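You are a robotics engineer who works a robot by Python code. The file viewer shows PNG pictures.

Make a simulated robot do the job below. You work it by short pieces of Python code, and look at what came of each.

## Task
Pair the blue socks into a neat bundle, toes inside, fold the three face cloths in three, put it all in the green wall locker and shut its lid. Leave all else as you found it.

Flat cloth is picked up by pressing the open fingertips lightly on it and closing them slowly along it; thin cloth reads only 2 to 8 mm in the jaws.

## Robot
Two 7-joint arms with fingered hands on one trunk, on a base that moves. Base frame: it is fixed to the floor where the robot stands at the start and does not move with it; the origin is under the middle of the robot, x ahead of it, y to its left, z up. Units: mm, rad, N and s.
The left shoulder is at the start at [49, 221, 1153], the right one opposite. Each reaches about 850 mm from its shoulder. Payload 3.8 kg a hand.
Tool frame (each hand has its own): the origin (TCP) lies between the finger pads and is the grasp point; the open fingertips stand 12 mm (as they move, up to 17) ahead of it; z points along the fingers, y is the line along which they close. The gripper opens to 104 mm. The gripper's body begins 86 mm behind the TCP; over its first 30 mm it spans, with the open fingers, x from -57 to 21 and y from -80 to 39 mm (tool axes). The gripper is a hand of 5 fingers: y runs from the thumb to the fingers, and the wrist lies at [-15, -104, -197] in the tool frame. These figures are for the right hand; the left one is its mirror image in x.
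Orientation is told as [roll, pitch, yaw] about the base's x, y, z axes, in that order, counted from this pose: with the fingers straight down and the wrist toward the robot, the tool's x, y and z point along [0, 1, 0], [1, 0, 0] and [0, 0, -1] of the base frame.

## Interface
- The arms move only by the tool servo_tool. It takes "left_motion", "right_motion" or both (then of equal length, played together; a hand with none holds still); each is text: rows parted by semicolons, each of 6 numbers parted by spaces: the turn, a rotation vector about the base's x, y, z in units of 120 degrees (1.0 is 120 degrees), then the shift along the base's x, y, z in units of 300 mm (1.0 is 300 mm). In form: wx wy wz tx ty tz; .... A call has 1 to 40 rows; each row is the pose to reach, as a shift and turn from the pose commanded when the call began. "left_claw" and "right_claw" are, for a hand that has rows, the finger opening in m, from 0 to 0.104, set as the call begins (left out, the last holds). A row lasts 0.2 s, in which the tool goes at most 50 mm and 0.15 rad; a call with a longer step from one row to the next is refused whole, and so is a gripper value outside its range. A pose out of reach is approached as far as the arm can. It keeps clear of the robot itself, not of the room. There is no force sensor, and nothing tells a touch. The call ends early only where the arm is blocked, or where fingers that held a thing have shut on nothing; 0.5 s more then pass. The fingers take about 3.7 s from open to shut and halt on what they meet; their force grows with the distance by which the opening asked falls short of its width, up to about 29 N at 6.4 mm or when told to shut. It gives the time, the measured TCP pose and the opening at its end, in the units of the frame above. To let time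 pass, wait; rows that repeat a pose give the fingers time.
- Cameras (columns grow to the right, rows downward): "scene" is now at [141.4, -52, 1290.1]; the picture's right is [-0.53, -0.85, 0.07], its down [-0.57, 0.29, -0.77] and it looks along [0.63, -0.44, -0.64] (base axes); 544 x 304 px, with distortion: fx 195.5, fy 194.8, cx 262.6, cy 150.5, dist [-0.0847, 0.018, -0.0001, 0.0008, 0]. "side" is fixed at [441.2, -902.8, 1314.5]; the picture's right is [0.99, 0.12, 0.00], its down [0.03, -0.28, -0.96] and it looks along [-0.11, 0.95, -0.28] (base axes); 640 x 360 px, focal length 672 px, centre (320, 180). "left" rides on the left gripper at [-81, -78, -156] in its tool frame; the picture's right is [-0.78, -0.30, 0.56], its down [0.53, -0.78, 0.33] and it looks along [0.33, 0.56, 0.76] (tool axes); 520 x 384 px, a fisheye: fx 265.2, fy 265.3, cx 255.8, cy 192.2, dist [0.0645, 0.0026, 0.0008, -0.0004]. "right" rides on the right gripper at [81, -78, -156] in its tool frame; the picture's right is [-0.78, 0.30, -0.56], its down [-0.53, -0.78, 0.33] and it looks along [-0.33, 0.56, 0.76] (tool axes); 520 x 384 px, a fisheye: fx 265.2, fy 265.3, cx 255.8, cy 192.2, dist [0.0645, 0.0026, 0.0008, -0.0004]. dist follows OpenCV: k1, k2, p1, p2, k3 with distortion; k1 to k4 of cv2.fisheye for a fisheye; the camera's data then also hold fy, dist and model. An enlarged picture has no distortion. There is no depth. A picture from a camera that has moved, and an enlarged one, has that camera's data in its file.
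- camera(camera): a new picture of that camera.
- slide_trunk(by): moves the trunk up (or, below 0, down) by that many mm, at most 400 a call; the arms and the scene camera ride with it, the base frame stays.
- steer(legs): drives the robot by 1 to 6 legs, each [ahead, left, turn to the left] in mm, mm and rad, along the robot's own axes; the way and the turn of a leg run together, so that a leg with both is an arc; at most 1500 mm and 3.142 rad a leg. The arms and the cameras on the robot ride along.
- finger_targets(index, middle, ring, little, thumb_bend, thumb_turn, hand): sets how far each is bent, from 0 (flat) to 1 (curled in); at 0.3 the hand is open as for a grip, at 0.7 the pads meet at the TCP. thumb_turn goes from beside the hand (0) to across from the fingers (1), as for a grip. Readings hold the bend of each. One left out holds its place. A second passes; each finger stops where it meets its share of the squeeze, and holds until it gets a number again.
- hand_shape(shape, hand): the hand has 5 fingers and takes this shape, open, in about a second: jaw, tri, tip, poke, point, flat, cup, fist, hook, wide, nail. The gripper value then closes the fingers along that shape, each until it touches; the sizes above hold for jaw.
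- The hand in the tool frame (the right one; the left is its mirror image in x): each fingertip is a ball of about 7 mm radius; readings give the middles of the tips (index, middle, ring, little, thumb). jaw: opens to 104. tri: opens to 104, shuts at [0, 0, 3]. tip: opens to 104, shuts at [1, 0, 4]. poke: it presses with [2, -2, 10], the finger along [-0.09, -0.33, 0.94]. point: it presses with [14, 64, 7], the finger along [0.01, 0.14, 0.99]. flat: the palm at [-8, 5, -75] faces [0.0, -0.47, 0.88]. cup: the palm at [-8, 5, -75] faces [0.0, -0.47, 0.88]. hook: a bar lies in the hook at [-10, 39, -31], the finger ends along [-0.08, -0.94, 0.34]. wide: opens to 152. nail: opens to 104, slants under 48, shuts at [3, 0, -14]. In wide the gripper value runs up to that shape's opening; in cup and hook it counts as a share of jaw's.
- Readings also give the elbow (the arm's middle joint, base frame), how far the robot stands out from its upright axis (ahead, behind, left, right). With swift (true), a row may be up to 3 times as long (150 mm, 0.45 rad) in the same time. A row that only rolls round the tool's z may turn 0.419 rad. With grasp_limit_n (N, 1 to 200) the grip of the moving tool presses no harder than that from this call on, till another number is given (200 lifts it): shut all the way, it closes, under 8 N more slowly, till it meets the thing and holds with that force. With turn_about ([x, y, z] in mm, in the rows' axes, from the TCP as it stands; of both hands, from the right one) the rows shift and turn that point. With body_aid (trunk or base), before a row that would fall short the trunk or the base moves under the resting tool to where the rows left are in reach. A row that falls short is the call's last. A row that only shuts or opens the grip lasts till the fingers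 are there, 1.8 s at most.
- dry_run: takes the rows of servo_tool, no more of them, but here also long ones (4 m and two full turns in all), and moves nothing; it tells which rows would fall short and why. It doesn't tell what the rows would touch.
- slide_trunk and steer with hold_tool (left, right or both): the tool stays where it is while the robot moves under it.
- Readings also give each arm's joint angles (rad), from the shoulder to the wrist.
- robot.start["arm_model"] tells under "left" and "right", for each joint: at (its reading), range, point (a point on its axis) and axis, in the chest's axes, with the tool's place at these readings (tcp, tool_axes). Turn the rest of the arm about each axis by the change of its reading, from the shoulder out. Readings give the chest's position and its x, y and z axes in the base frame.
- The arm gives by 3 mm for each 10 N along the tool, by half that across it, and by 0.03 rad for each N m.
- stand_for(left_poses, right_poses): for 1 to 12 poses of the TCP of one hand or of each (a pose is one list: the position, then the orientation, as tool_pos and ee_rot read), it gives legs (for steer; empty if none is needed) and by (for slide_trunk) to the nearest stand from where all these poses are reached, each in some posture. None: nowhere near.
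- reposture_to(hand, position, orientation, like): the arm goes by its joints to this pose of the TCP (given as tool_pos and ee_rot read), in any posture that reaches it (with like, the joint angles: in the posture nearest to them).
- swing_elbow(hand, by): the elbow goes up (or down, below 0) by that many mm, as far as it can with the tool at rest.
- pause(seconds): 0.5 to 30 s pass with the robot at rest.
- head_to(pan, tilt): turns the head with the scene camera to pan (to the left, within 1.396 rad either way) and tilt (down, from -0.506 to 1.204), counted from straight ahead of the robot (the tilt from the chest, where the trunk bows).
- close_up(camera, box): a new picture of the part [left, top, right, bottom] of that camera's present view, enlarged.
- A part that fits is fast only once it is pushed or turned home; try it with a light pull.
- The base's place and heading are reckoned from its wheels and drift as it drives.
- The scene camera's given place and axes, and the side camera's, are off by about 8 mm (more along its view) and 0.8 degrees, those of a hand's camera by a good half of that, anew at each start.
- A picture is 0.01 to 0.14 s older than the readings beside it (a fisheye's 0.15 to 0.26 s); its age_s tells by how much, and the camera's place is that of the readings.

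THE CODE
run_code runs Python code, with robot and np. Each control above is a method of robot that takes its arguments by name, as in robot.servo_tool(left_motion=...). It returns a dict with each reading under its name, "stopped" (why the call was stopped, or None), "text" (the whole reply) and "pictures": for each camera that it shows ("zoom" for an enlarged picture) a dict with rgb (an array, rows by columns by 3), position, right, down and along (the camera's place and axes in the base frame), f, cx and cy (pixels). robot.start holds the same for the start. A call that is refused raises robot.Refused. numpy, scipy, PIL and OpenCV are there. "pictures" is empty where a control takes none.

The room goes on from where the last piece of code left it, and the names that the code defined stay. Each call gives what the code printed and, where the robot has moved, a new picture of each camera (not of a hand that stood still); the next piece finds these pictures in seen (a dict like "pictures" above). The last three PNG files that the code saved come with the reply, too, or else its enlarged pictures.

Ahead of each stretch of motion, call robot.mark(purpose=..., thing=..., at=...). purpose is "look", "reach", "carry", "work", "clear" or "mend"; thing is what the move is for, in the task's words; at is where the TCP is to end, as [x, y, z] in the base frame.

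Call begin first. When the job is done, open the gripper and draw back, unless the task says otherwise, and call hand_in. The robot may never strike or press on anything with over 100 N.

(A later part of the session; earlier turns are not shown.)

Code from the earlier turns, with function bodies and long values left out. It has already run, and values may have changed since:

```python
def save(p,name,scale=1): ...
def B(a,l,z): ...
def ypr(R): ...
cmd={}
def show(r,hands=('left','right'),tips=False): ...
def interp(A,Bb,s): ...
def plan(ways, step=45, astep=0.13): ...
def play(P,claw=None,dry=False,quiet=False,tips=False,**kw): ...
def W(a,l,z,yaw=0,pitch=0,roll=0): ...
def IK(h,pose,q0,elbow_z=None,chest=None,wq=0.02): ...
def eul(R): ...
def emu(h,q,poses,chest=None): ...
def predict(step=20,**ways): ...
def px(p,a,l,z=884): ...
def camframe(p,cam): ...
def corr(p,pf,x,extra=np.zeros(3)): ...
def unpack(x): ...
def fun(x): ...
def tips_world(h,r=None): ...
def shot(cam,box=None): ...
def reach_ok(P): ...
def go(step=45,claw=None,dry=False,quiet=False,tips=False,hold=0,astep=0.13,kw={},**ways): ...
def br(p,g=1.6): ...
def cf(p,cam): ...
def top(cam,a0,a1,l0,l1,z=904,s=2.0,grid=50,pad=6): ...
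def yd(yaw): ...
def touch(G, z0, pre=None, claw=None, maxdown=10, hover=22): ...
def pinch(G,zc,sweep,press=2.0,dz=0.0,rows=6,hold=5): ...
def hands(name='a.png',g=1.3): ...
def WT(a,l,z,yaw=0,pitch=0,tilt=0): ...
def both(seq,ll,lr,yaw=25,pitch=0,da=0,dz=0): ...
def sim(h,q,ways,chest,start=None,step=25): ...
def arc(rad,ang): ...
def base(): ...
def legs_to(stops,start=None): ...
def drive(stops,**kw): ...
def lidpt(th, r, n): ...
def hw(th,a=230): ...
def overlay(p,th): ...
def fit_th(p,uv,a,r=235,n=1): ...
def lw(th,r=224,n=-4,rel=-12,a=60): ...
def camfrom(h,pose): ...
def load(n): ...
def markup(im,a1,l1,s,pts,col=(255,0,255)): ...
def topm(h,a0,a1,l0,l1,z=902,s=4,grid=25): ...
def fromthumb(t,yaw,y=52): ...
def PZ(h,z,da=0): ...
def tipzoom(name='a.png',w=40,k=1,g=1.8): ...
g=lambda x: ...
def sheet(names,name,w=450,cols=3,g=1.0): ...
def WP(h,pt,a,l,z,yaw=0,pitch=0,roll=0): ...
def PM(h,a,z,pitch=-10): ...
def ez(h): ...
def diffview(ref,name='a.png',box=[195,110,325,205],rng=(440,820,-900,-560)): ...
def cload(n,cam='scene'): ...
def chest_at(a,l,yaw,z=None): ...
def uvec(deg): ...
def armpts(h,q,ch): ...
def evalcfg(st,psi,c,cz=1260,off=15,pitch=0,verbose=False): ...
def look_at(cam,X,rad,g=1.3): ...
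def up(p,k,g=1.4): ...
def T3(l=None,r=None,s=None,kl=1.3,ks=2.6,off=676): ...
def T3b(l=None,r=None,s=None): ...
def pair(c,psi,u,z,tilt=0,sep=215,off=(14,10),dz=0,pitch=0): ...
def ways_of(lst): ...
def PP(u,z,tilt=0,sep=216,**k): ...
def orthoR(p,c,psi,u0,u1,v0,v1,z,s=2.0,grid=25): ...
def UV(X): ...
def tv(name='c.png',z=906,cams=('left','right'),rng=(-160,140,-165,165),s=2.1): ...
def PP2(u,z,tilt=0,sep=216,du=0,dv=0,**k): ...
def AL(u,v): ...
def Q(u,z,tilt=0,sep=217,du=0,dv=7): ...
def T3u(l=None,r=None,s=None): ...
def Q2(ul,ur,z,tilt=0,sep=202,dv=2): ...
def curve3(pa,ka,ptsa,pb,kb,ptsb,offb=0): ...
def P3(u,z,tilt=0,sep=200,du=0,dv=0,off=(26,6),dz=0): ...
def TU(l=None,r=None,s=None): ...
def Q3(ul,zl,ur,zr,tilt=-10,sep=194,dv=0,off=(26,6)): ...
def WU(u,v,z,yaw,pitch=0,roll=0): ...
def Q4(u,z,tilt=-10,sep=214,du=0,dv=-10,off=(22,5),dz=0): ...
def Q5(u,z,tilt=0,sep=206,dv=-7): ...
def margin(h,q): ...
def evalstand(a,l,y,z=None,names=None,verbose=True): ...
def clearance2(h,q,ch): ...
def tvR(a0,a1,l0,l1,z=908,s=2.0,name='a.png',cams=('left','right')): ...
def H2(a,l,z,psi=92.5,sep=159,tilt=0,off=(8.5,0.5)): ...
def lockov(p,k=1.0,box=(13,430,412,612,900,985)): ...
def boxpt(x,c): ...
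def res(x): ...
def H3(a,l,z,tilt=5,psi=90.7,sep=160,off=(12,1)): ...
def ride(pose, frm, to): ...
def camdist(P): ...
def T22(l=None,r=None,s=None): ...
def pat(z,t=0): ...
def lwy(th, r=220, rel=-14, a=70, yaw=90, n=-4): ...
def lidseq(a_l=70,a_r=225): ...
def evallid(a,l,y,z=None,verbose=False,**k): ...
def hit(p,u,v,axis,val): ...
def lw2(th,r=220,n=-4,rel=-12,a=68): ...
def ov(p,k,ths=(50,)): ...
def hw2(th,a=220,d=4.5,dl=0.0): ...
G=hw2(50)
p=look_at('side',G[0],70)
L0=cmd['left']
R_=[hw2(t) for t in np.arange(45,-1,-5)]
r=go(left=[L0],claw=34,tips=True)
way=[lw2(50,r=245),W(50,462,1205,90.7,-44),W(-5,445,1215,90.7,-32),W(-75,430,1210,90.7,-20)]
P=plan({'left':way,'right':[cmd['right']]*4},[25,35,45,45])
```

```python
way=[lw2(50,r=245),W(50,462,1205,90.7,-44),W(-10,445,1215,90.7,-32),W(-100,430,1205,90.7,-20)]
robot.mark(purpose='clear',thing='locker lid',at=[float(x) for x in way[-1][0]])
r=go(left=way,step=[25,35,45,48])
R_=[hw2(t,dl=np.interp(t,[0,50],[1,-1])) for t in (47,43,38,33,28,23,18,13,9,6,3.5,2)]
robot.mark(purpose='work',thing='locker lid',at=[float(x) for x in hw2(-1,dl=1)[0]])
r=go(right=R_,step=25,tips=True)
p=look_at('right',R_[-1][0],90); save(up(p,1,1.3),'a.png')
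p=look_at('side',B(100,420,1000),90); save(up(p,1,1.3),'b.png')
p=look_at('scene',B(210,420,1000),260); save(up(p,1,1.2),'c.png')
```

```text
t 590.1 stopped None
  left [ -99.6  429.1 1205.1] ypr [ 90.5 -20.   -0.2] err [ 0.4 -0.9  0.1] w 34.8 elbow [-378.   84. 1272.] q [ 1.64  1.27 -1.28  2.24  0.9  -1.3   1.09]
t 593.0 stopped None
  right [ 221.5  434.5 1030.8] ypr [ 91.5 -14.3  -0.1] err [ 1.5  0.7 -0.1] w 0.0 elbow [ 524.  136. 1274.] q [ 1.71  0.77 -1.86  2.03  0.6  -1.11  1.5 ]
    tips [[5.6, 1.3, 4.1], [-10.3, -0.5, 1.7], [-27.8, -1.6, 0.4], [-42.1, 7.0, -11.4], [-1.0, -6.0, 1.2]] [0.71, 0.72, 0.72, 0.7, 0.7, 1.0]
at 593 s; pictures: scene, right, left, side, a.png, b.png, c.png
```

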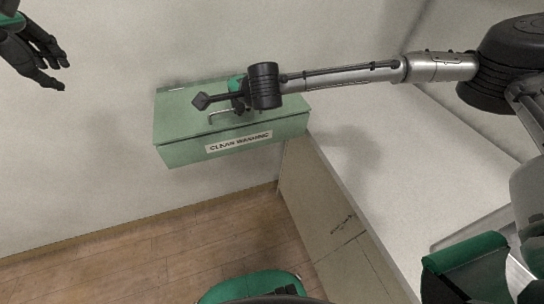

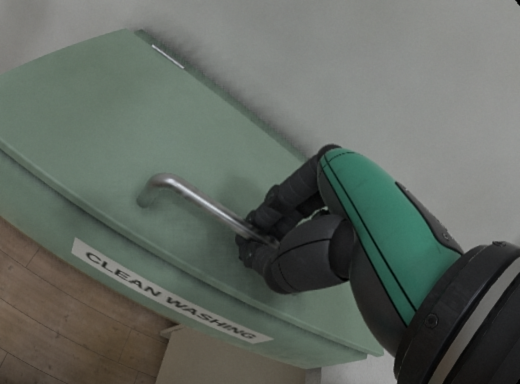

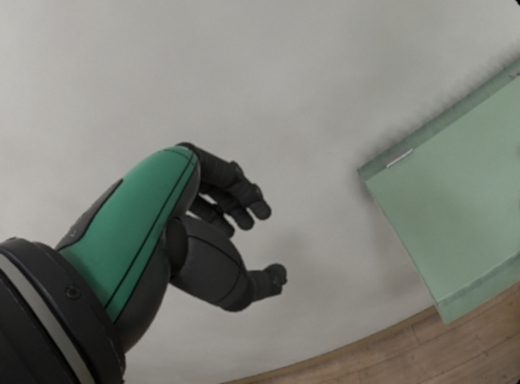

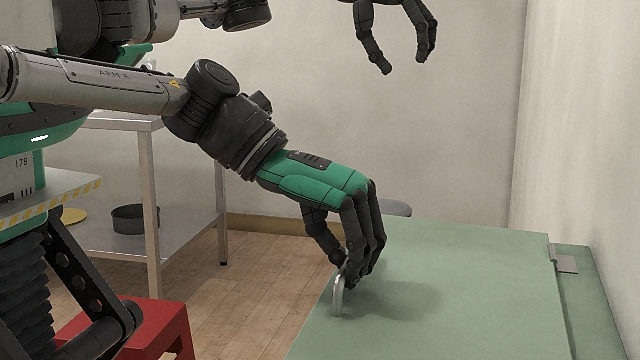

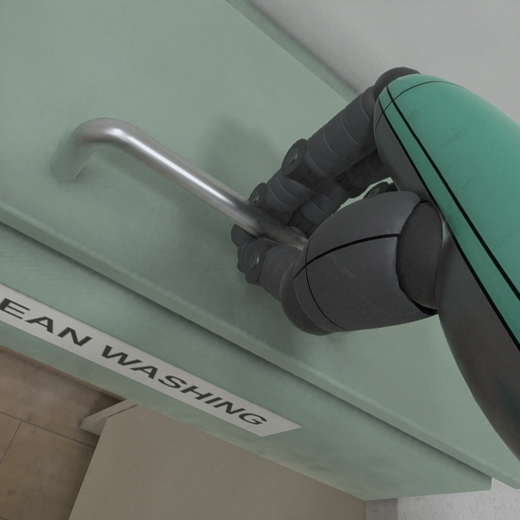

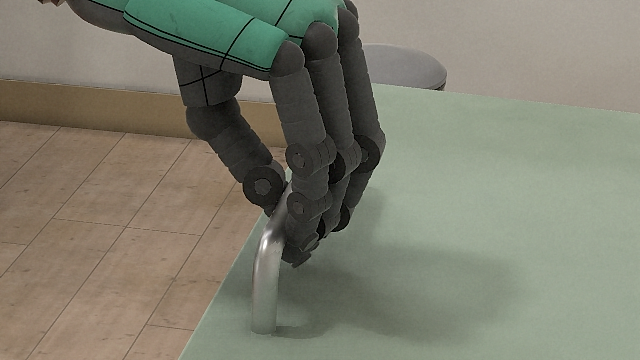

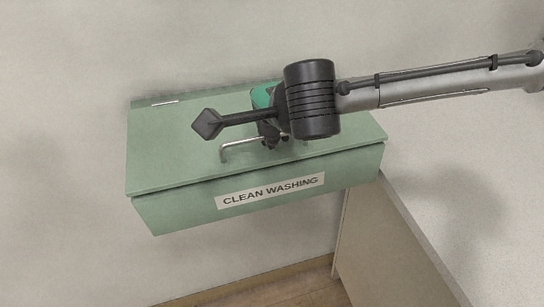

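```python
R_=[hw2(t,dl=1) for t in (0.8,-0.3,-1.2)]
r=go(right=R_,step=25,tips=True)
p=look_at('right',R_[-1][0],130); save(up(p,2,1.3),'a.png')
p=look_at('scene',B(210,420,1000),260); save(up(p,2,1.2),'c.png')
p=look_at('left',B(-10,450,990),80); save(up(p,1,1.2),'b.png')
```

```text
t 594.1 stopped None
  right [ 220.9  433.5 1021.8] ypr [ 91.3 -15.6  -0.2] err [0.9 1.4 2.5] w 0.0 elbow [ 524.  137. 1267.] q [ 1.68  0.77 -1.87  2.04  0.54 -1.12  1.54]
    tips [[4.7, 1.7, 2.9], [-8.7, -0.8, 3.2], [-27.6, -1.9, -0.3], [-44.0, 7.8, -11.6], [-0.9, -3.7, 1.3]] [0.71, 0.72, 0.72, 0.7, 0.7, 1.0]
at 594 s; pictures: scene, right, side, a.png, c.png, b.png
```

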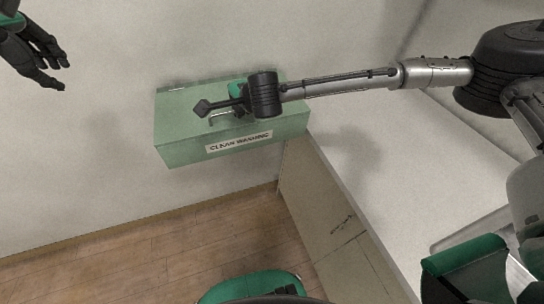

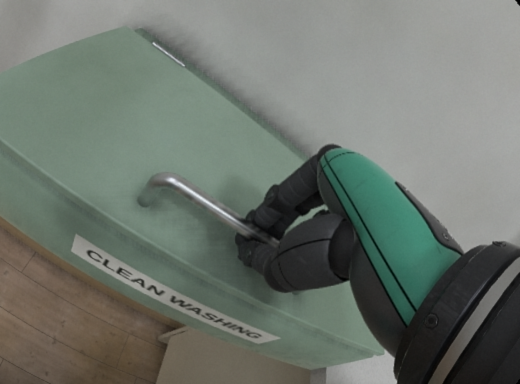

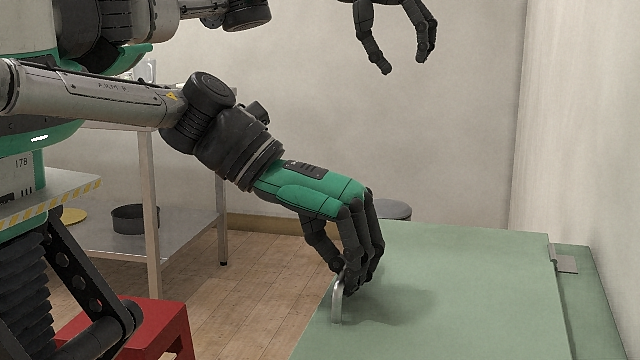

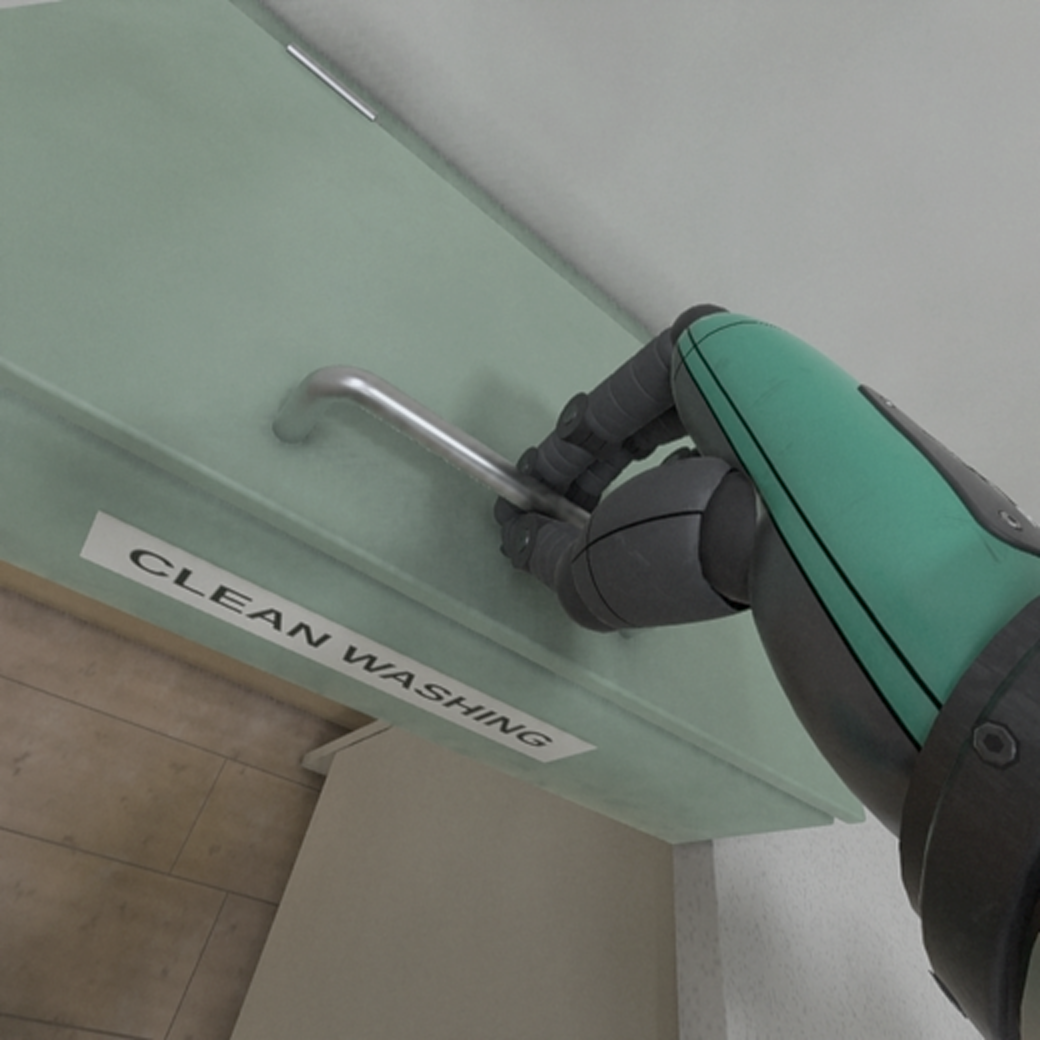

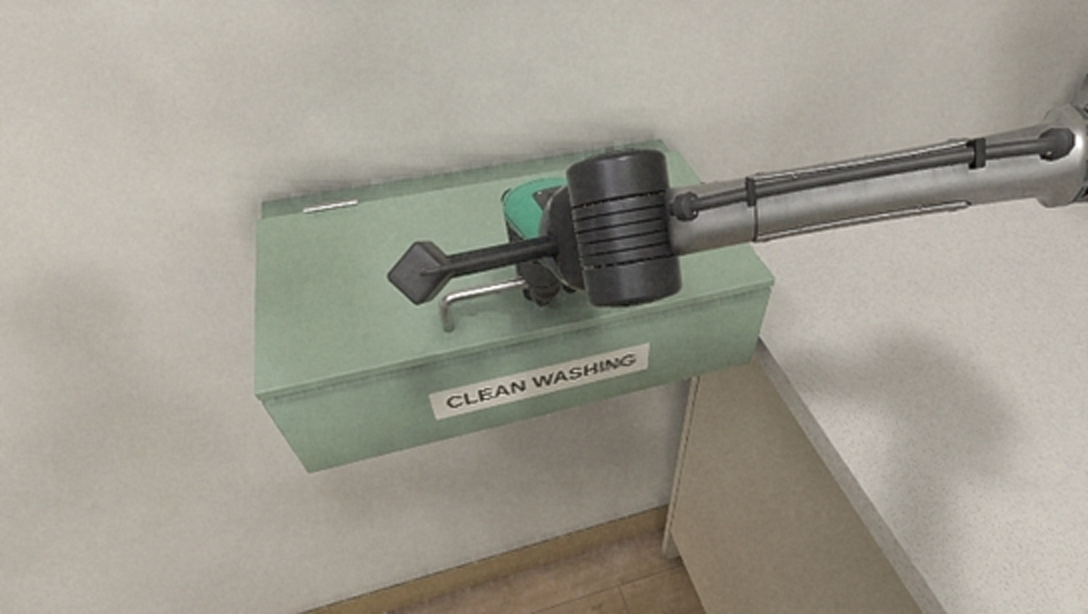

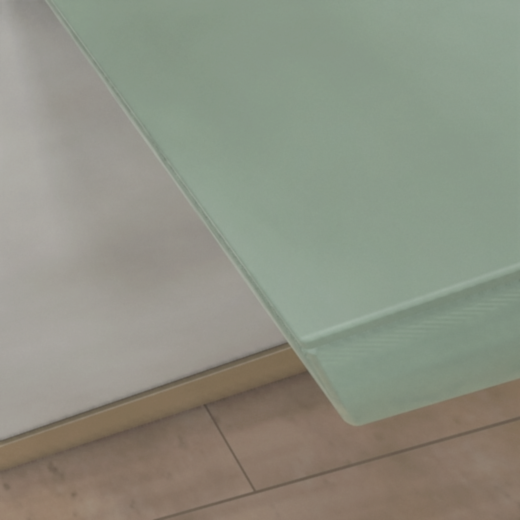

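```python
way=[W(220,424,1058,90.7,-15),W(235,395,1120,90.7,-14),W(265,365,1170,90.7,-10)]
predict(right=way)
go(right=way,step=[20,40,45],dry=True)
robot.mark(purpose='clear',thing='locker lid',at=[float(x) for x in way[-1][0]])
r=go(right=[cmd['right']],claw=40,tips=True)
assert r['right_width']>25
r=go(right=way,step=[20,40,45])
p=look_at('scene',B(210,420,1000),260); save(up(p,2,1.2),'c.png')
p=look_at('right',B(210,405,990),200); save(up(p,2,1.2),'a.png')
```

```text
right end q [ 1.99  1.02 -1.68  2.26  1.1  -1.3   1.24] elbow [ 570.   71. 1323.] min z 1275.0 l range 71.0 136.0 max q2 1.02 q6 -1.3 q4 2.26
6 rows: every row is in reach
t 596.0 stopped None
  right [ 220.1  429.9 1019.9] ypr [ 90.6 -15.4  -0.1] err [ 0.2 -2.1  0.6] w 47.0 elbow [ 523.  138. 1266.] q [ 1.68  0.77 -1.87  2.05  0.54 -1.13  1.55]
    tips [[5.9, 26.7, 4.1], [-10.8, 27.1, 3.9], [-28.2, 27.1, 0.7], [-43.3, 29.5, -12.4], [0.4, -36.8, 2.8]] [0.55, 0.55, 0.55, 0.54, 0.51, 1.0]
t 597.9 stopped None
  right [ 265.   363.2 1170.6] ypr [ 90.7 -10.1  -0.1] err [ 0.  -1.8  0.6] w 40.0 elbow [ 570.   69. 1323.] q [ 2.    1.02 -1.68  2.26  1.1  -1.3   1.24]
at 598 s; pictures: scene, right, side, c.png, a.png
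```

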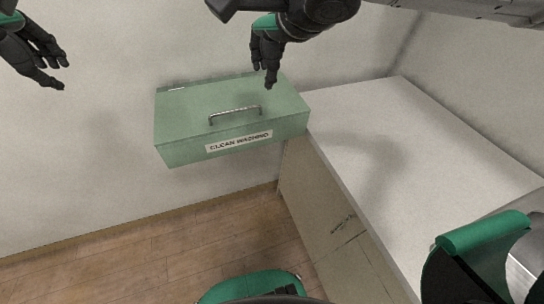

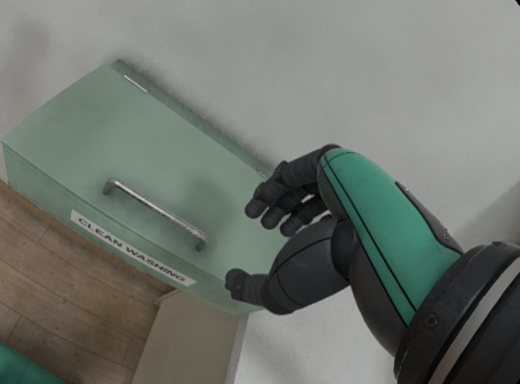

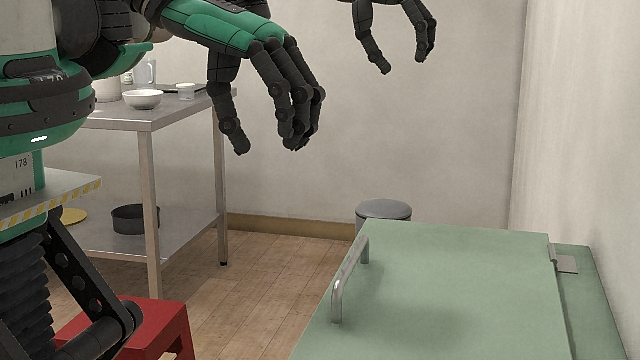

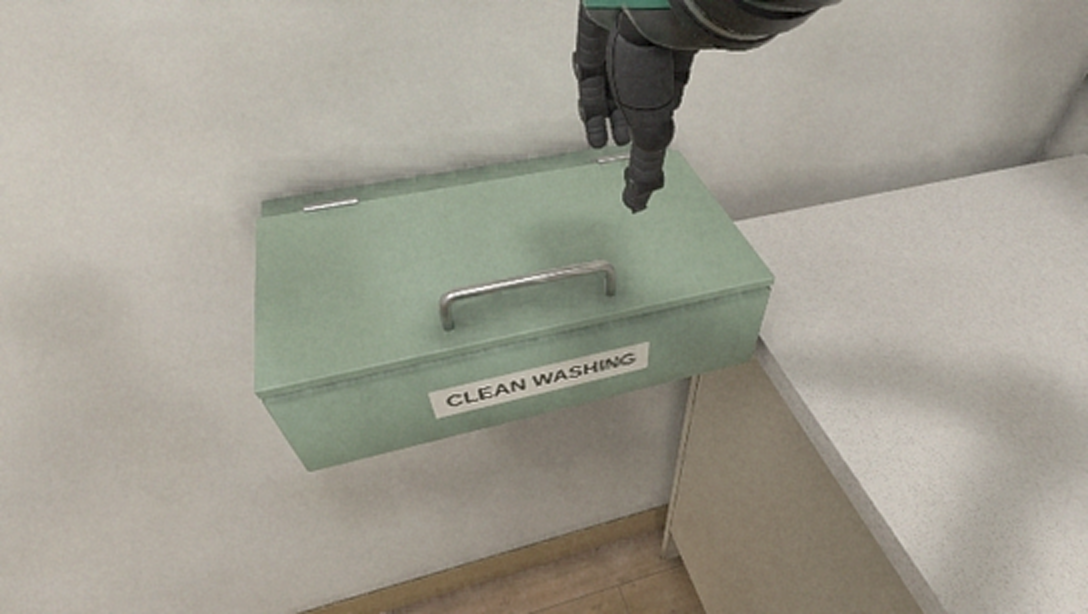

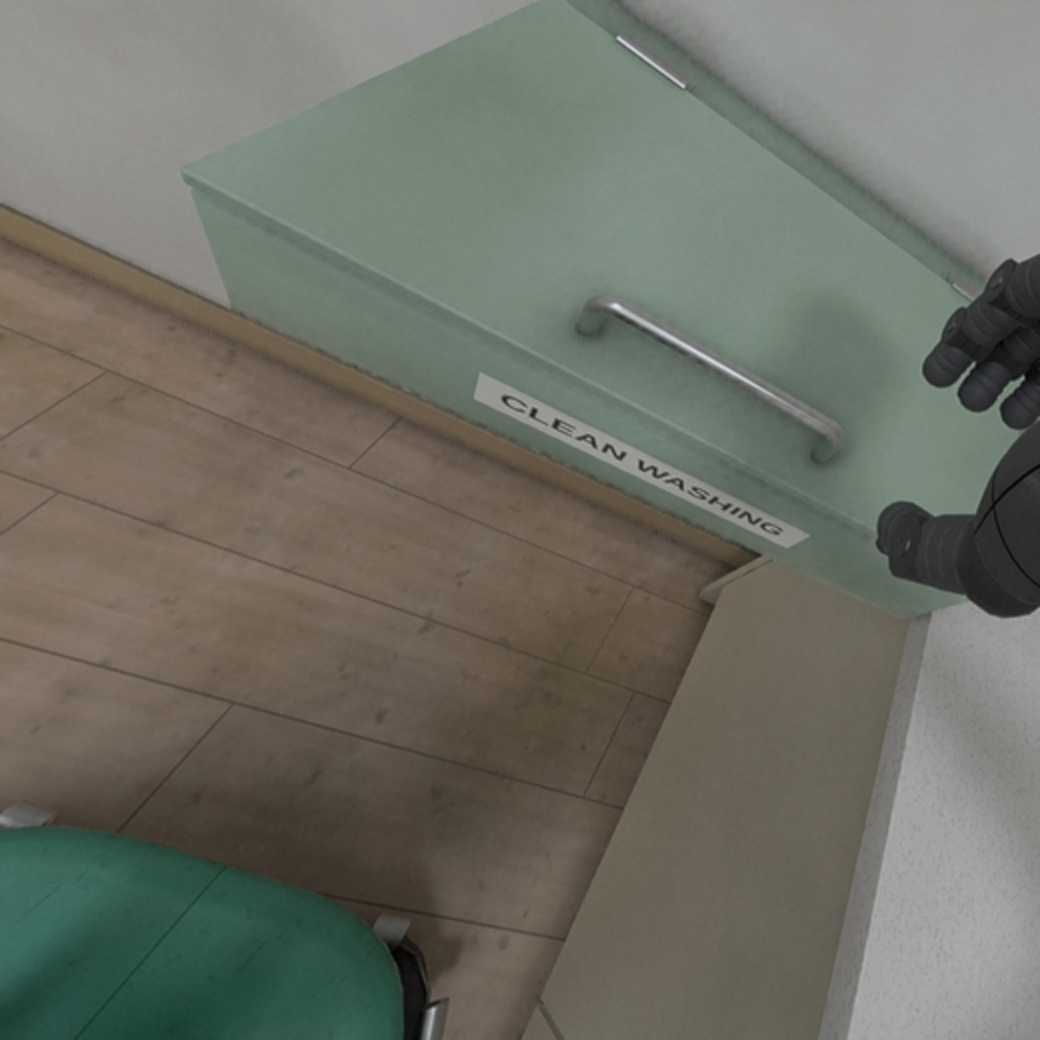

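Request:
hand_in()

```text
Handed in.
```

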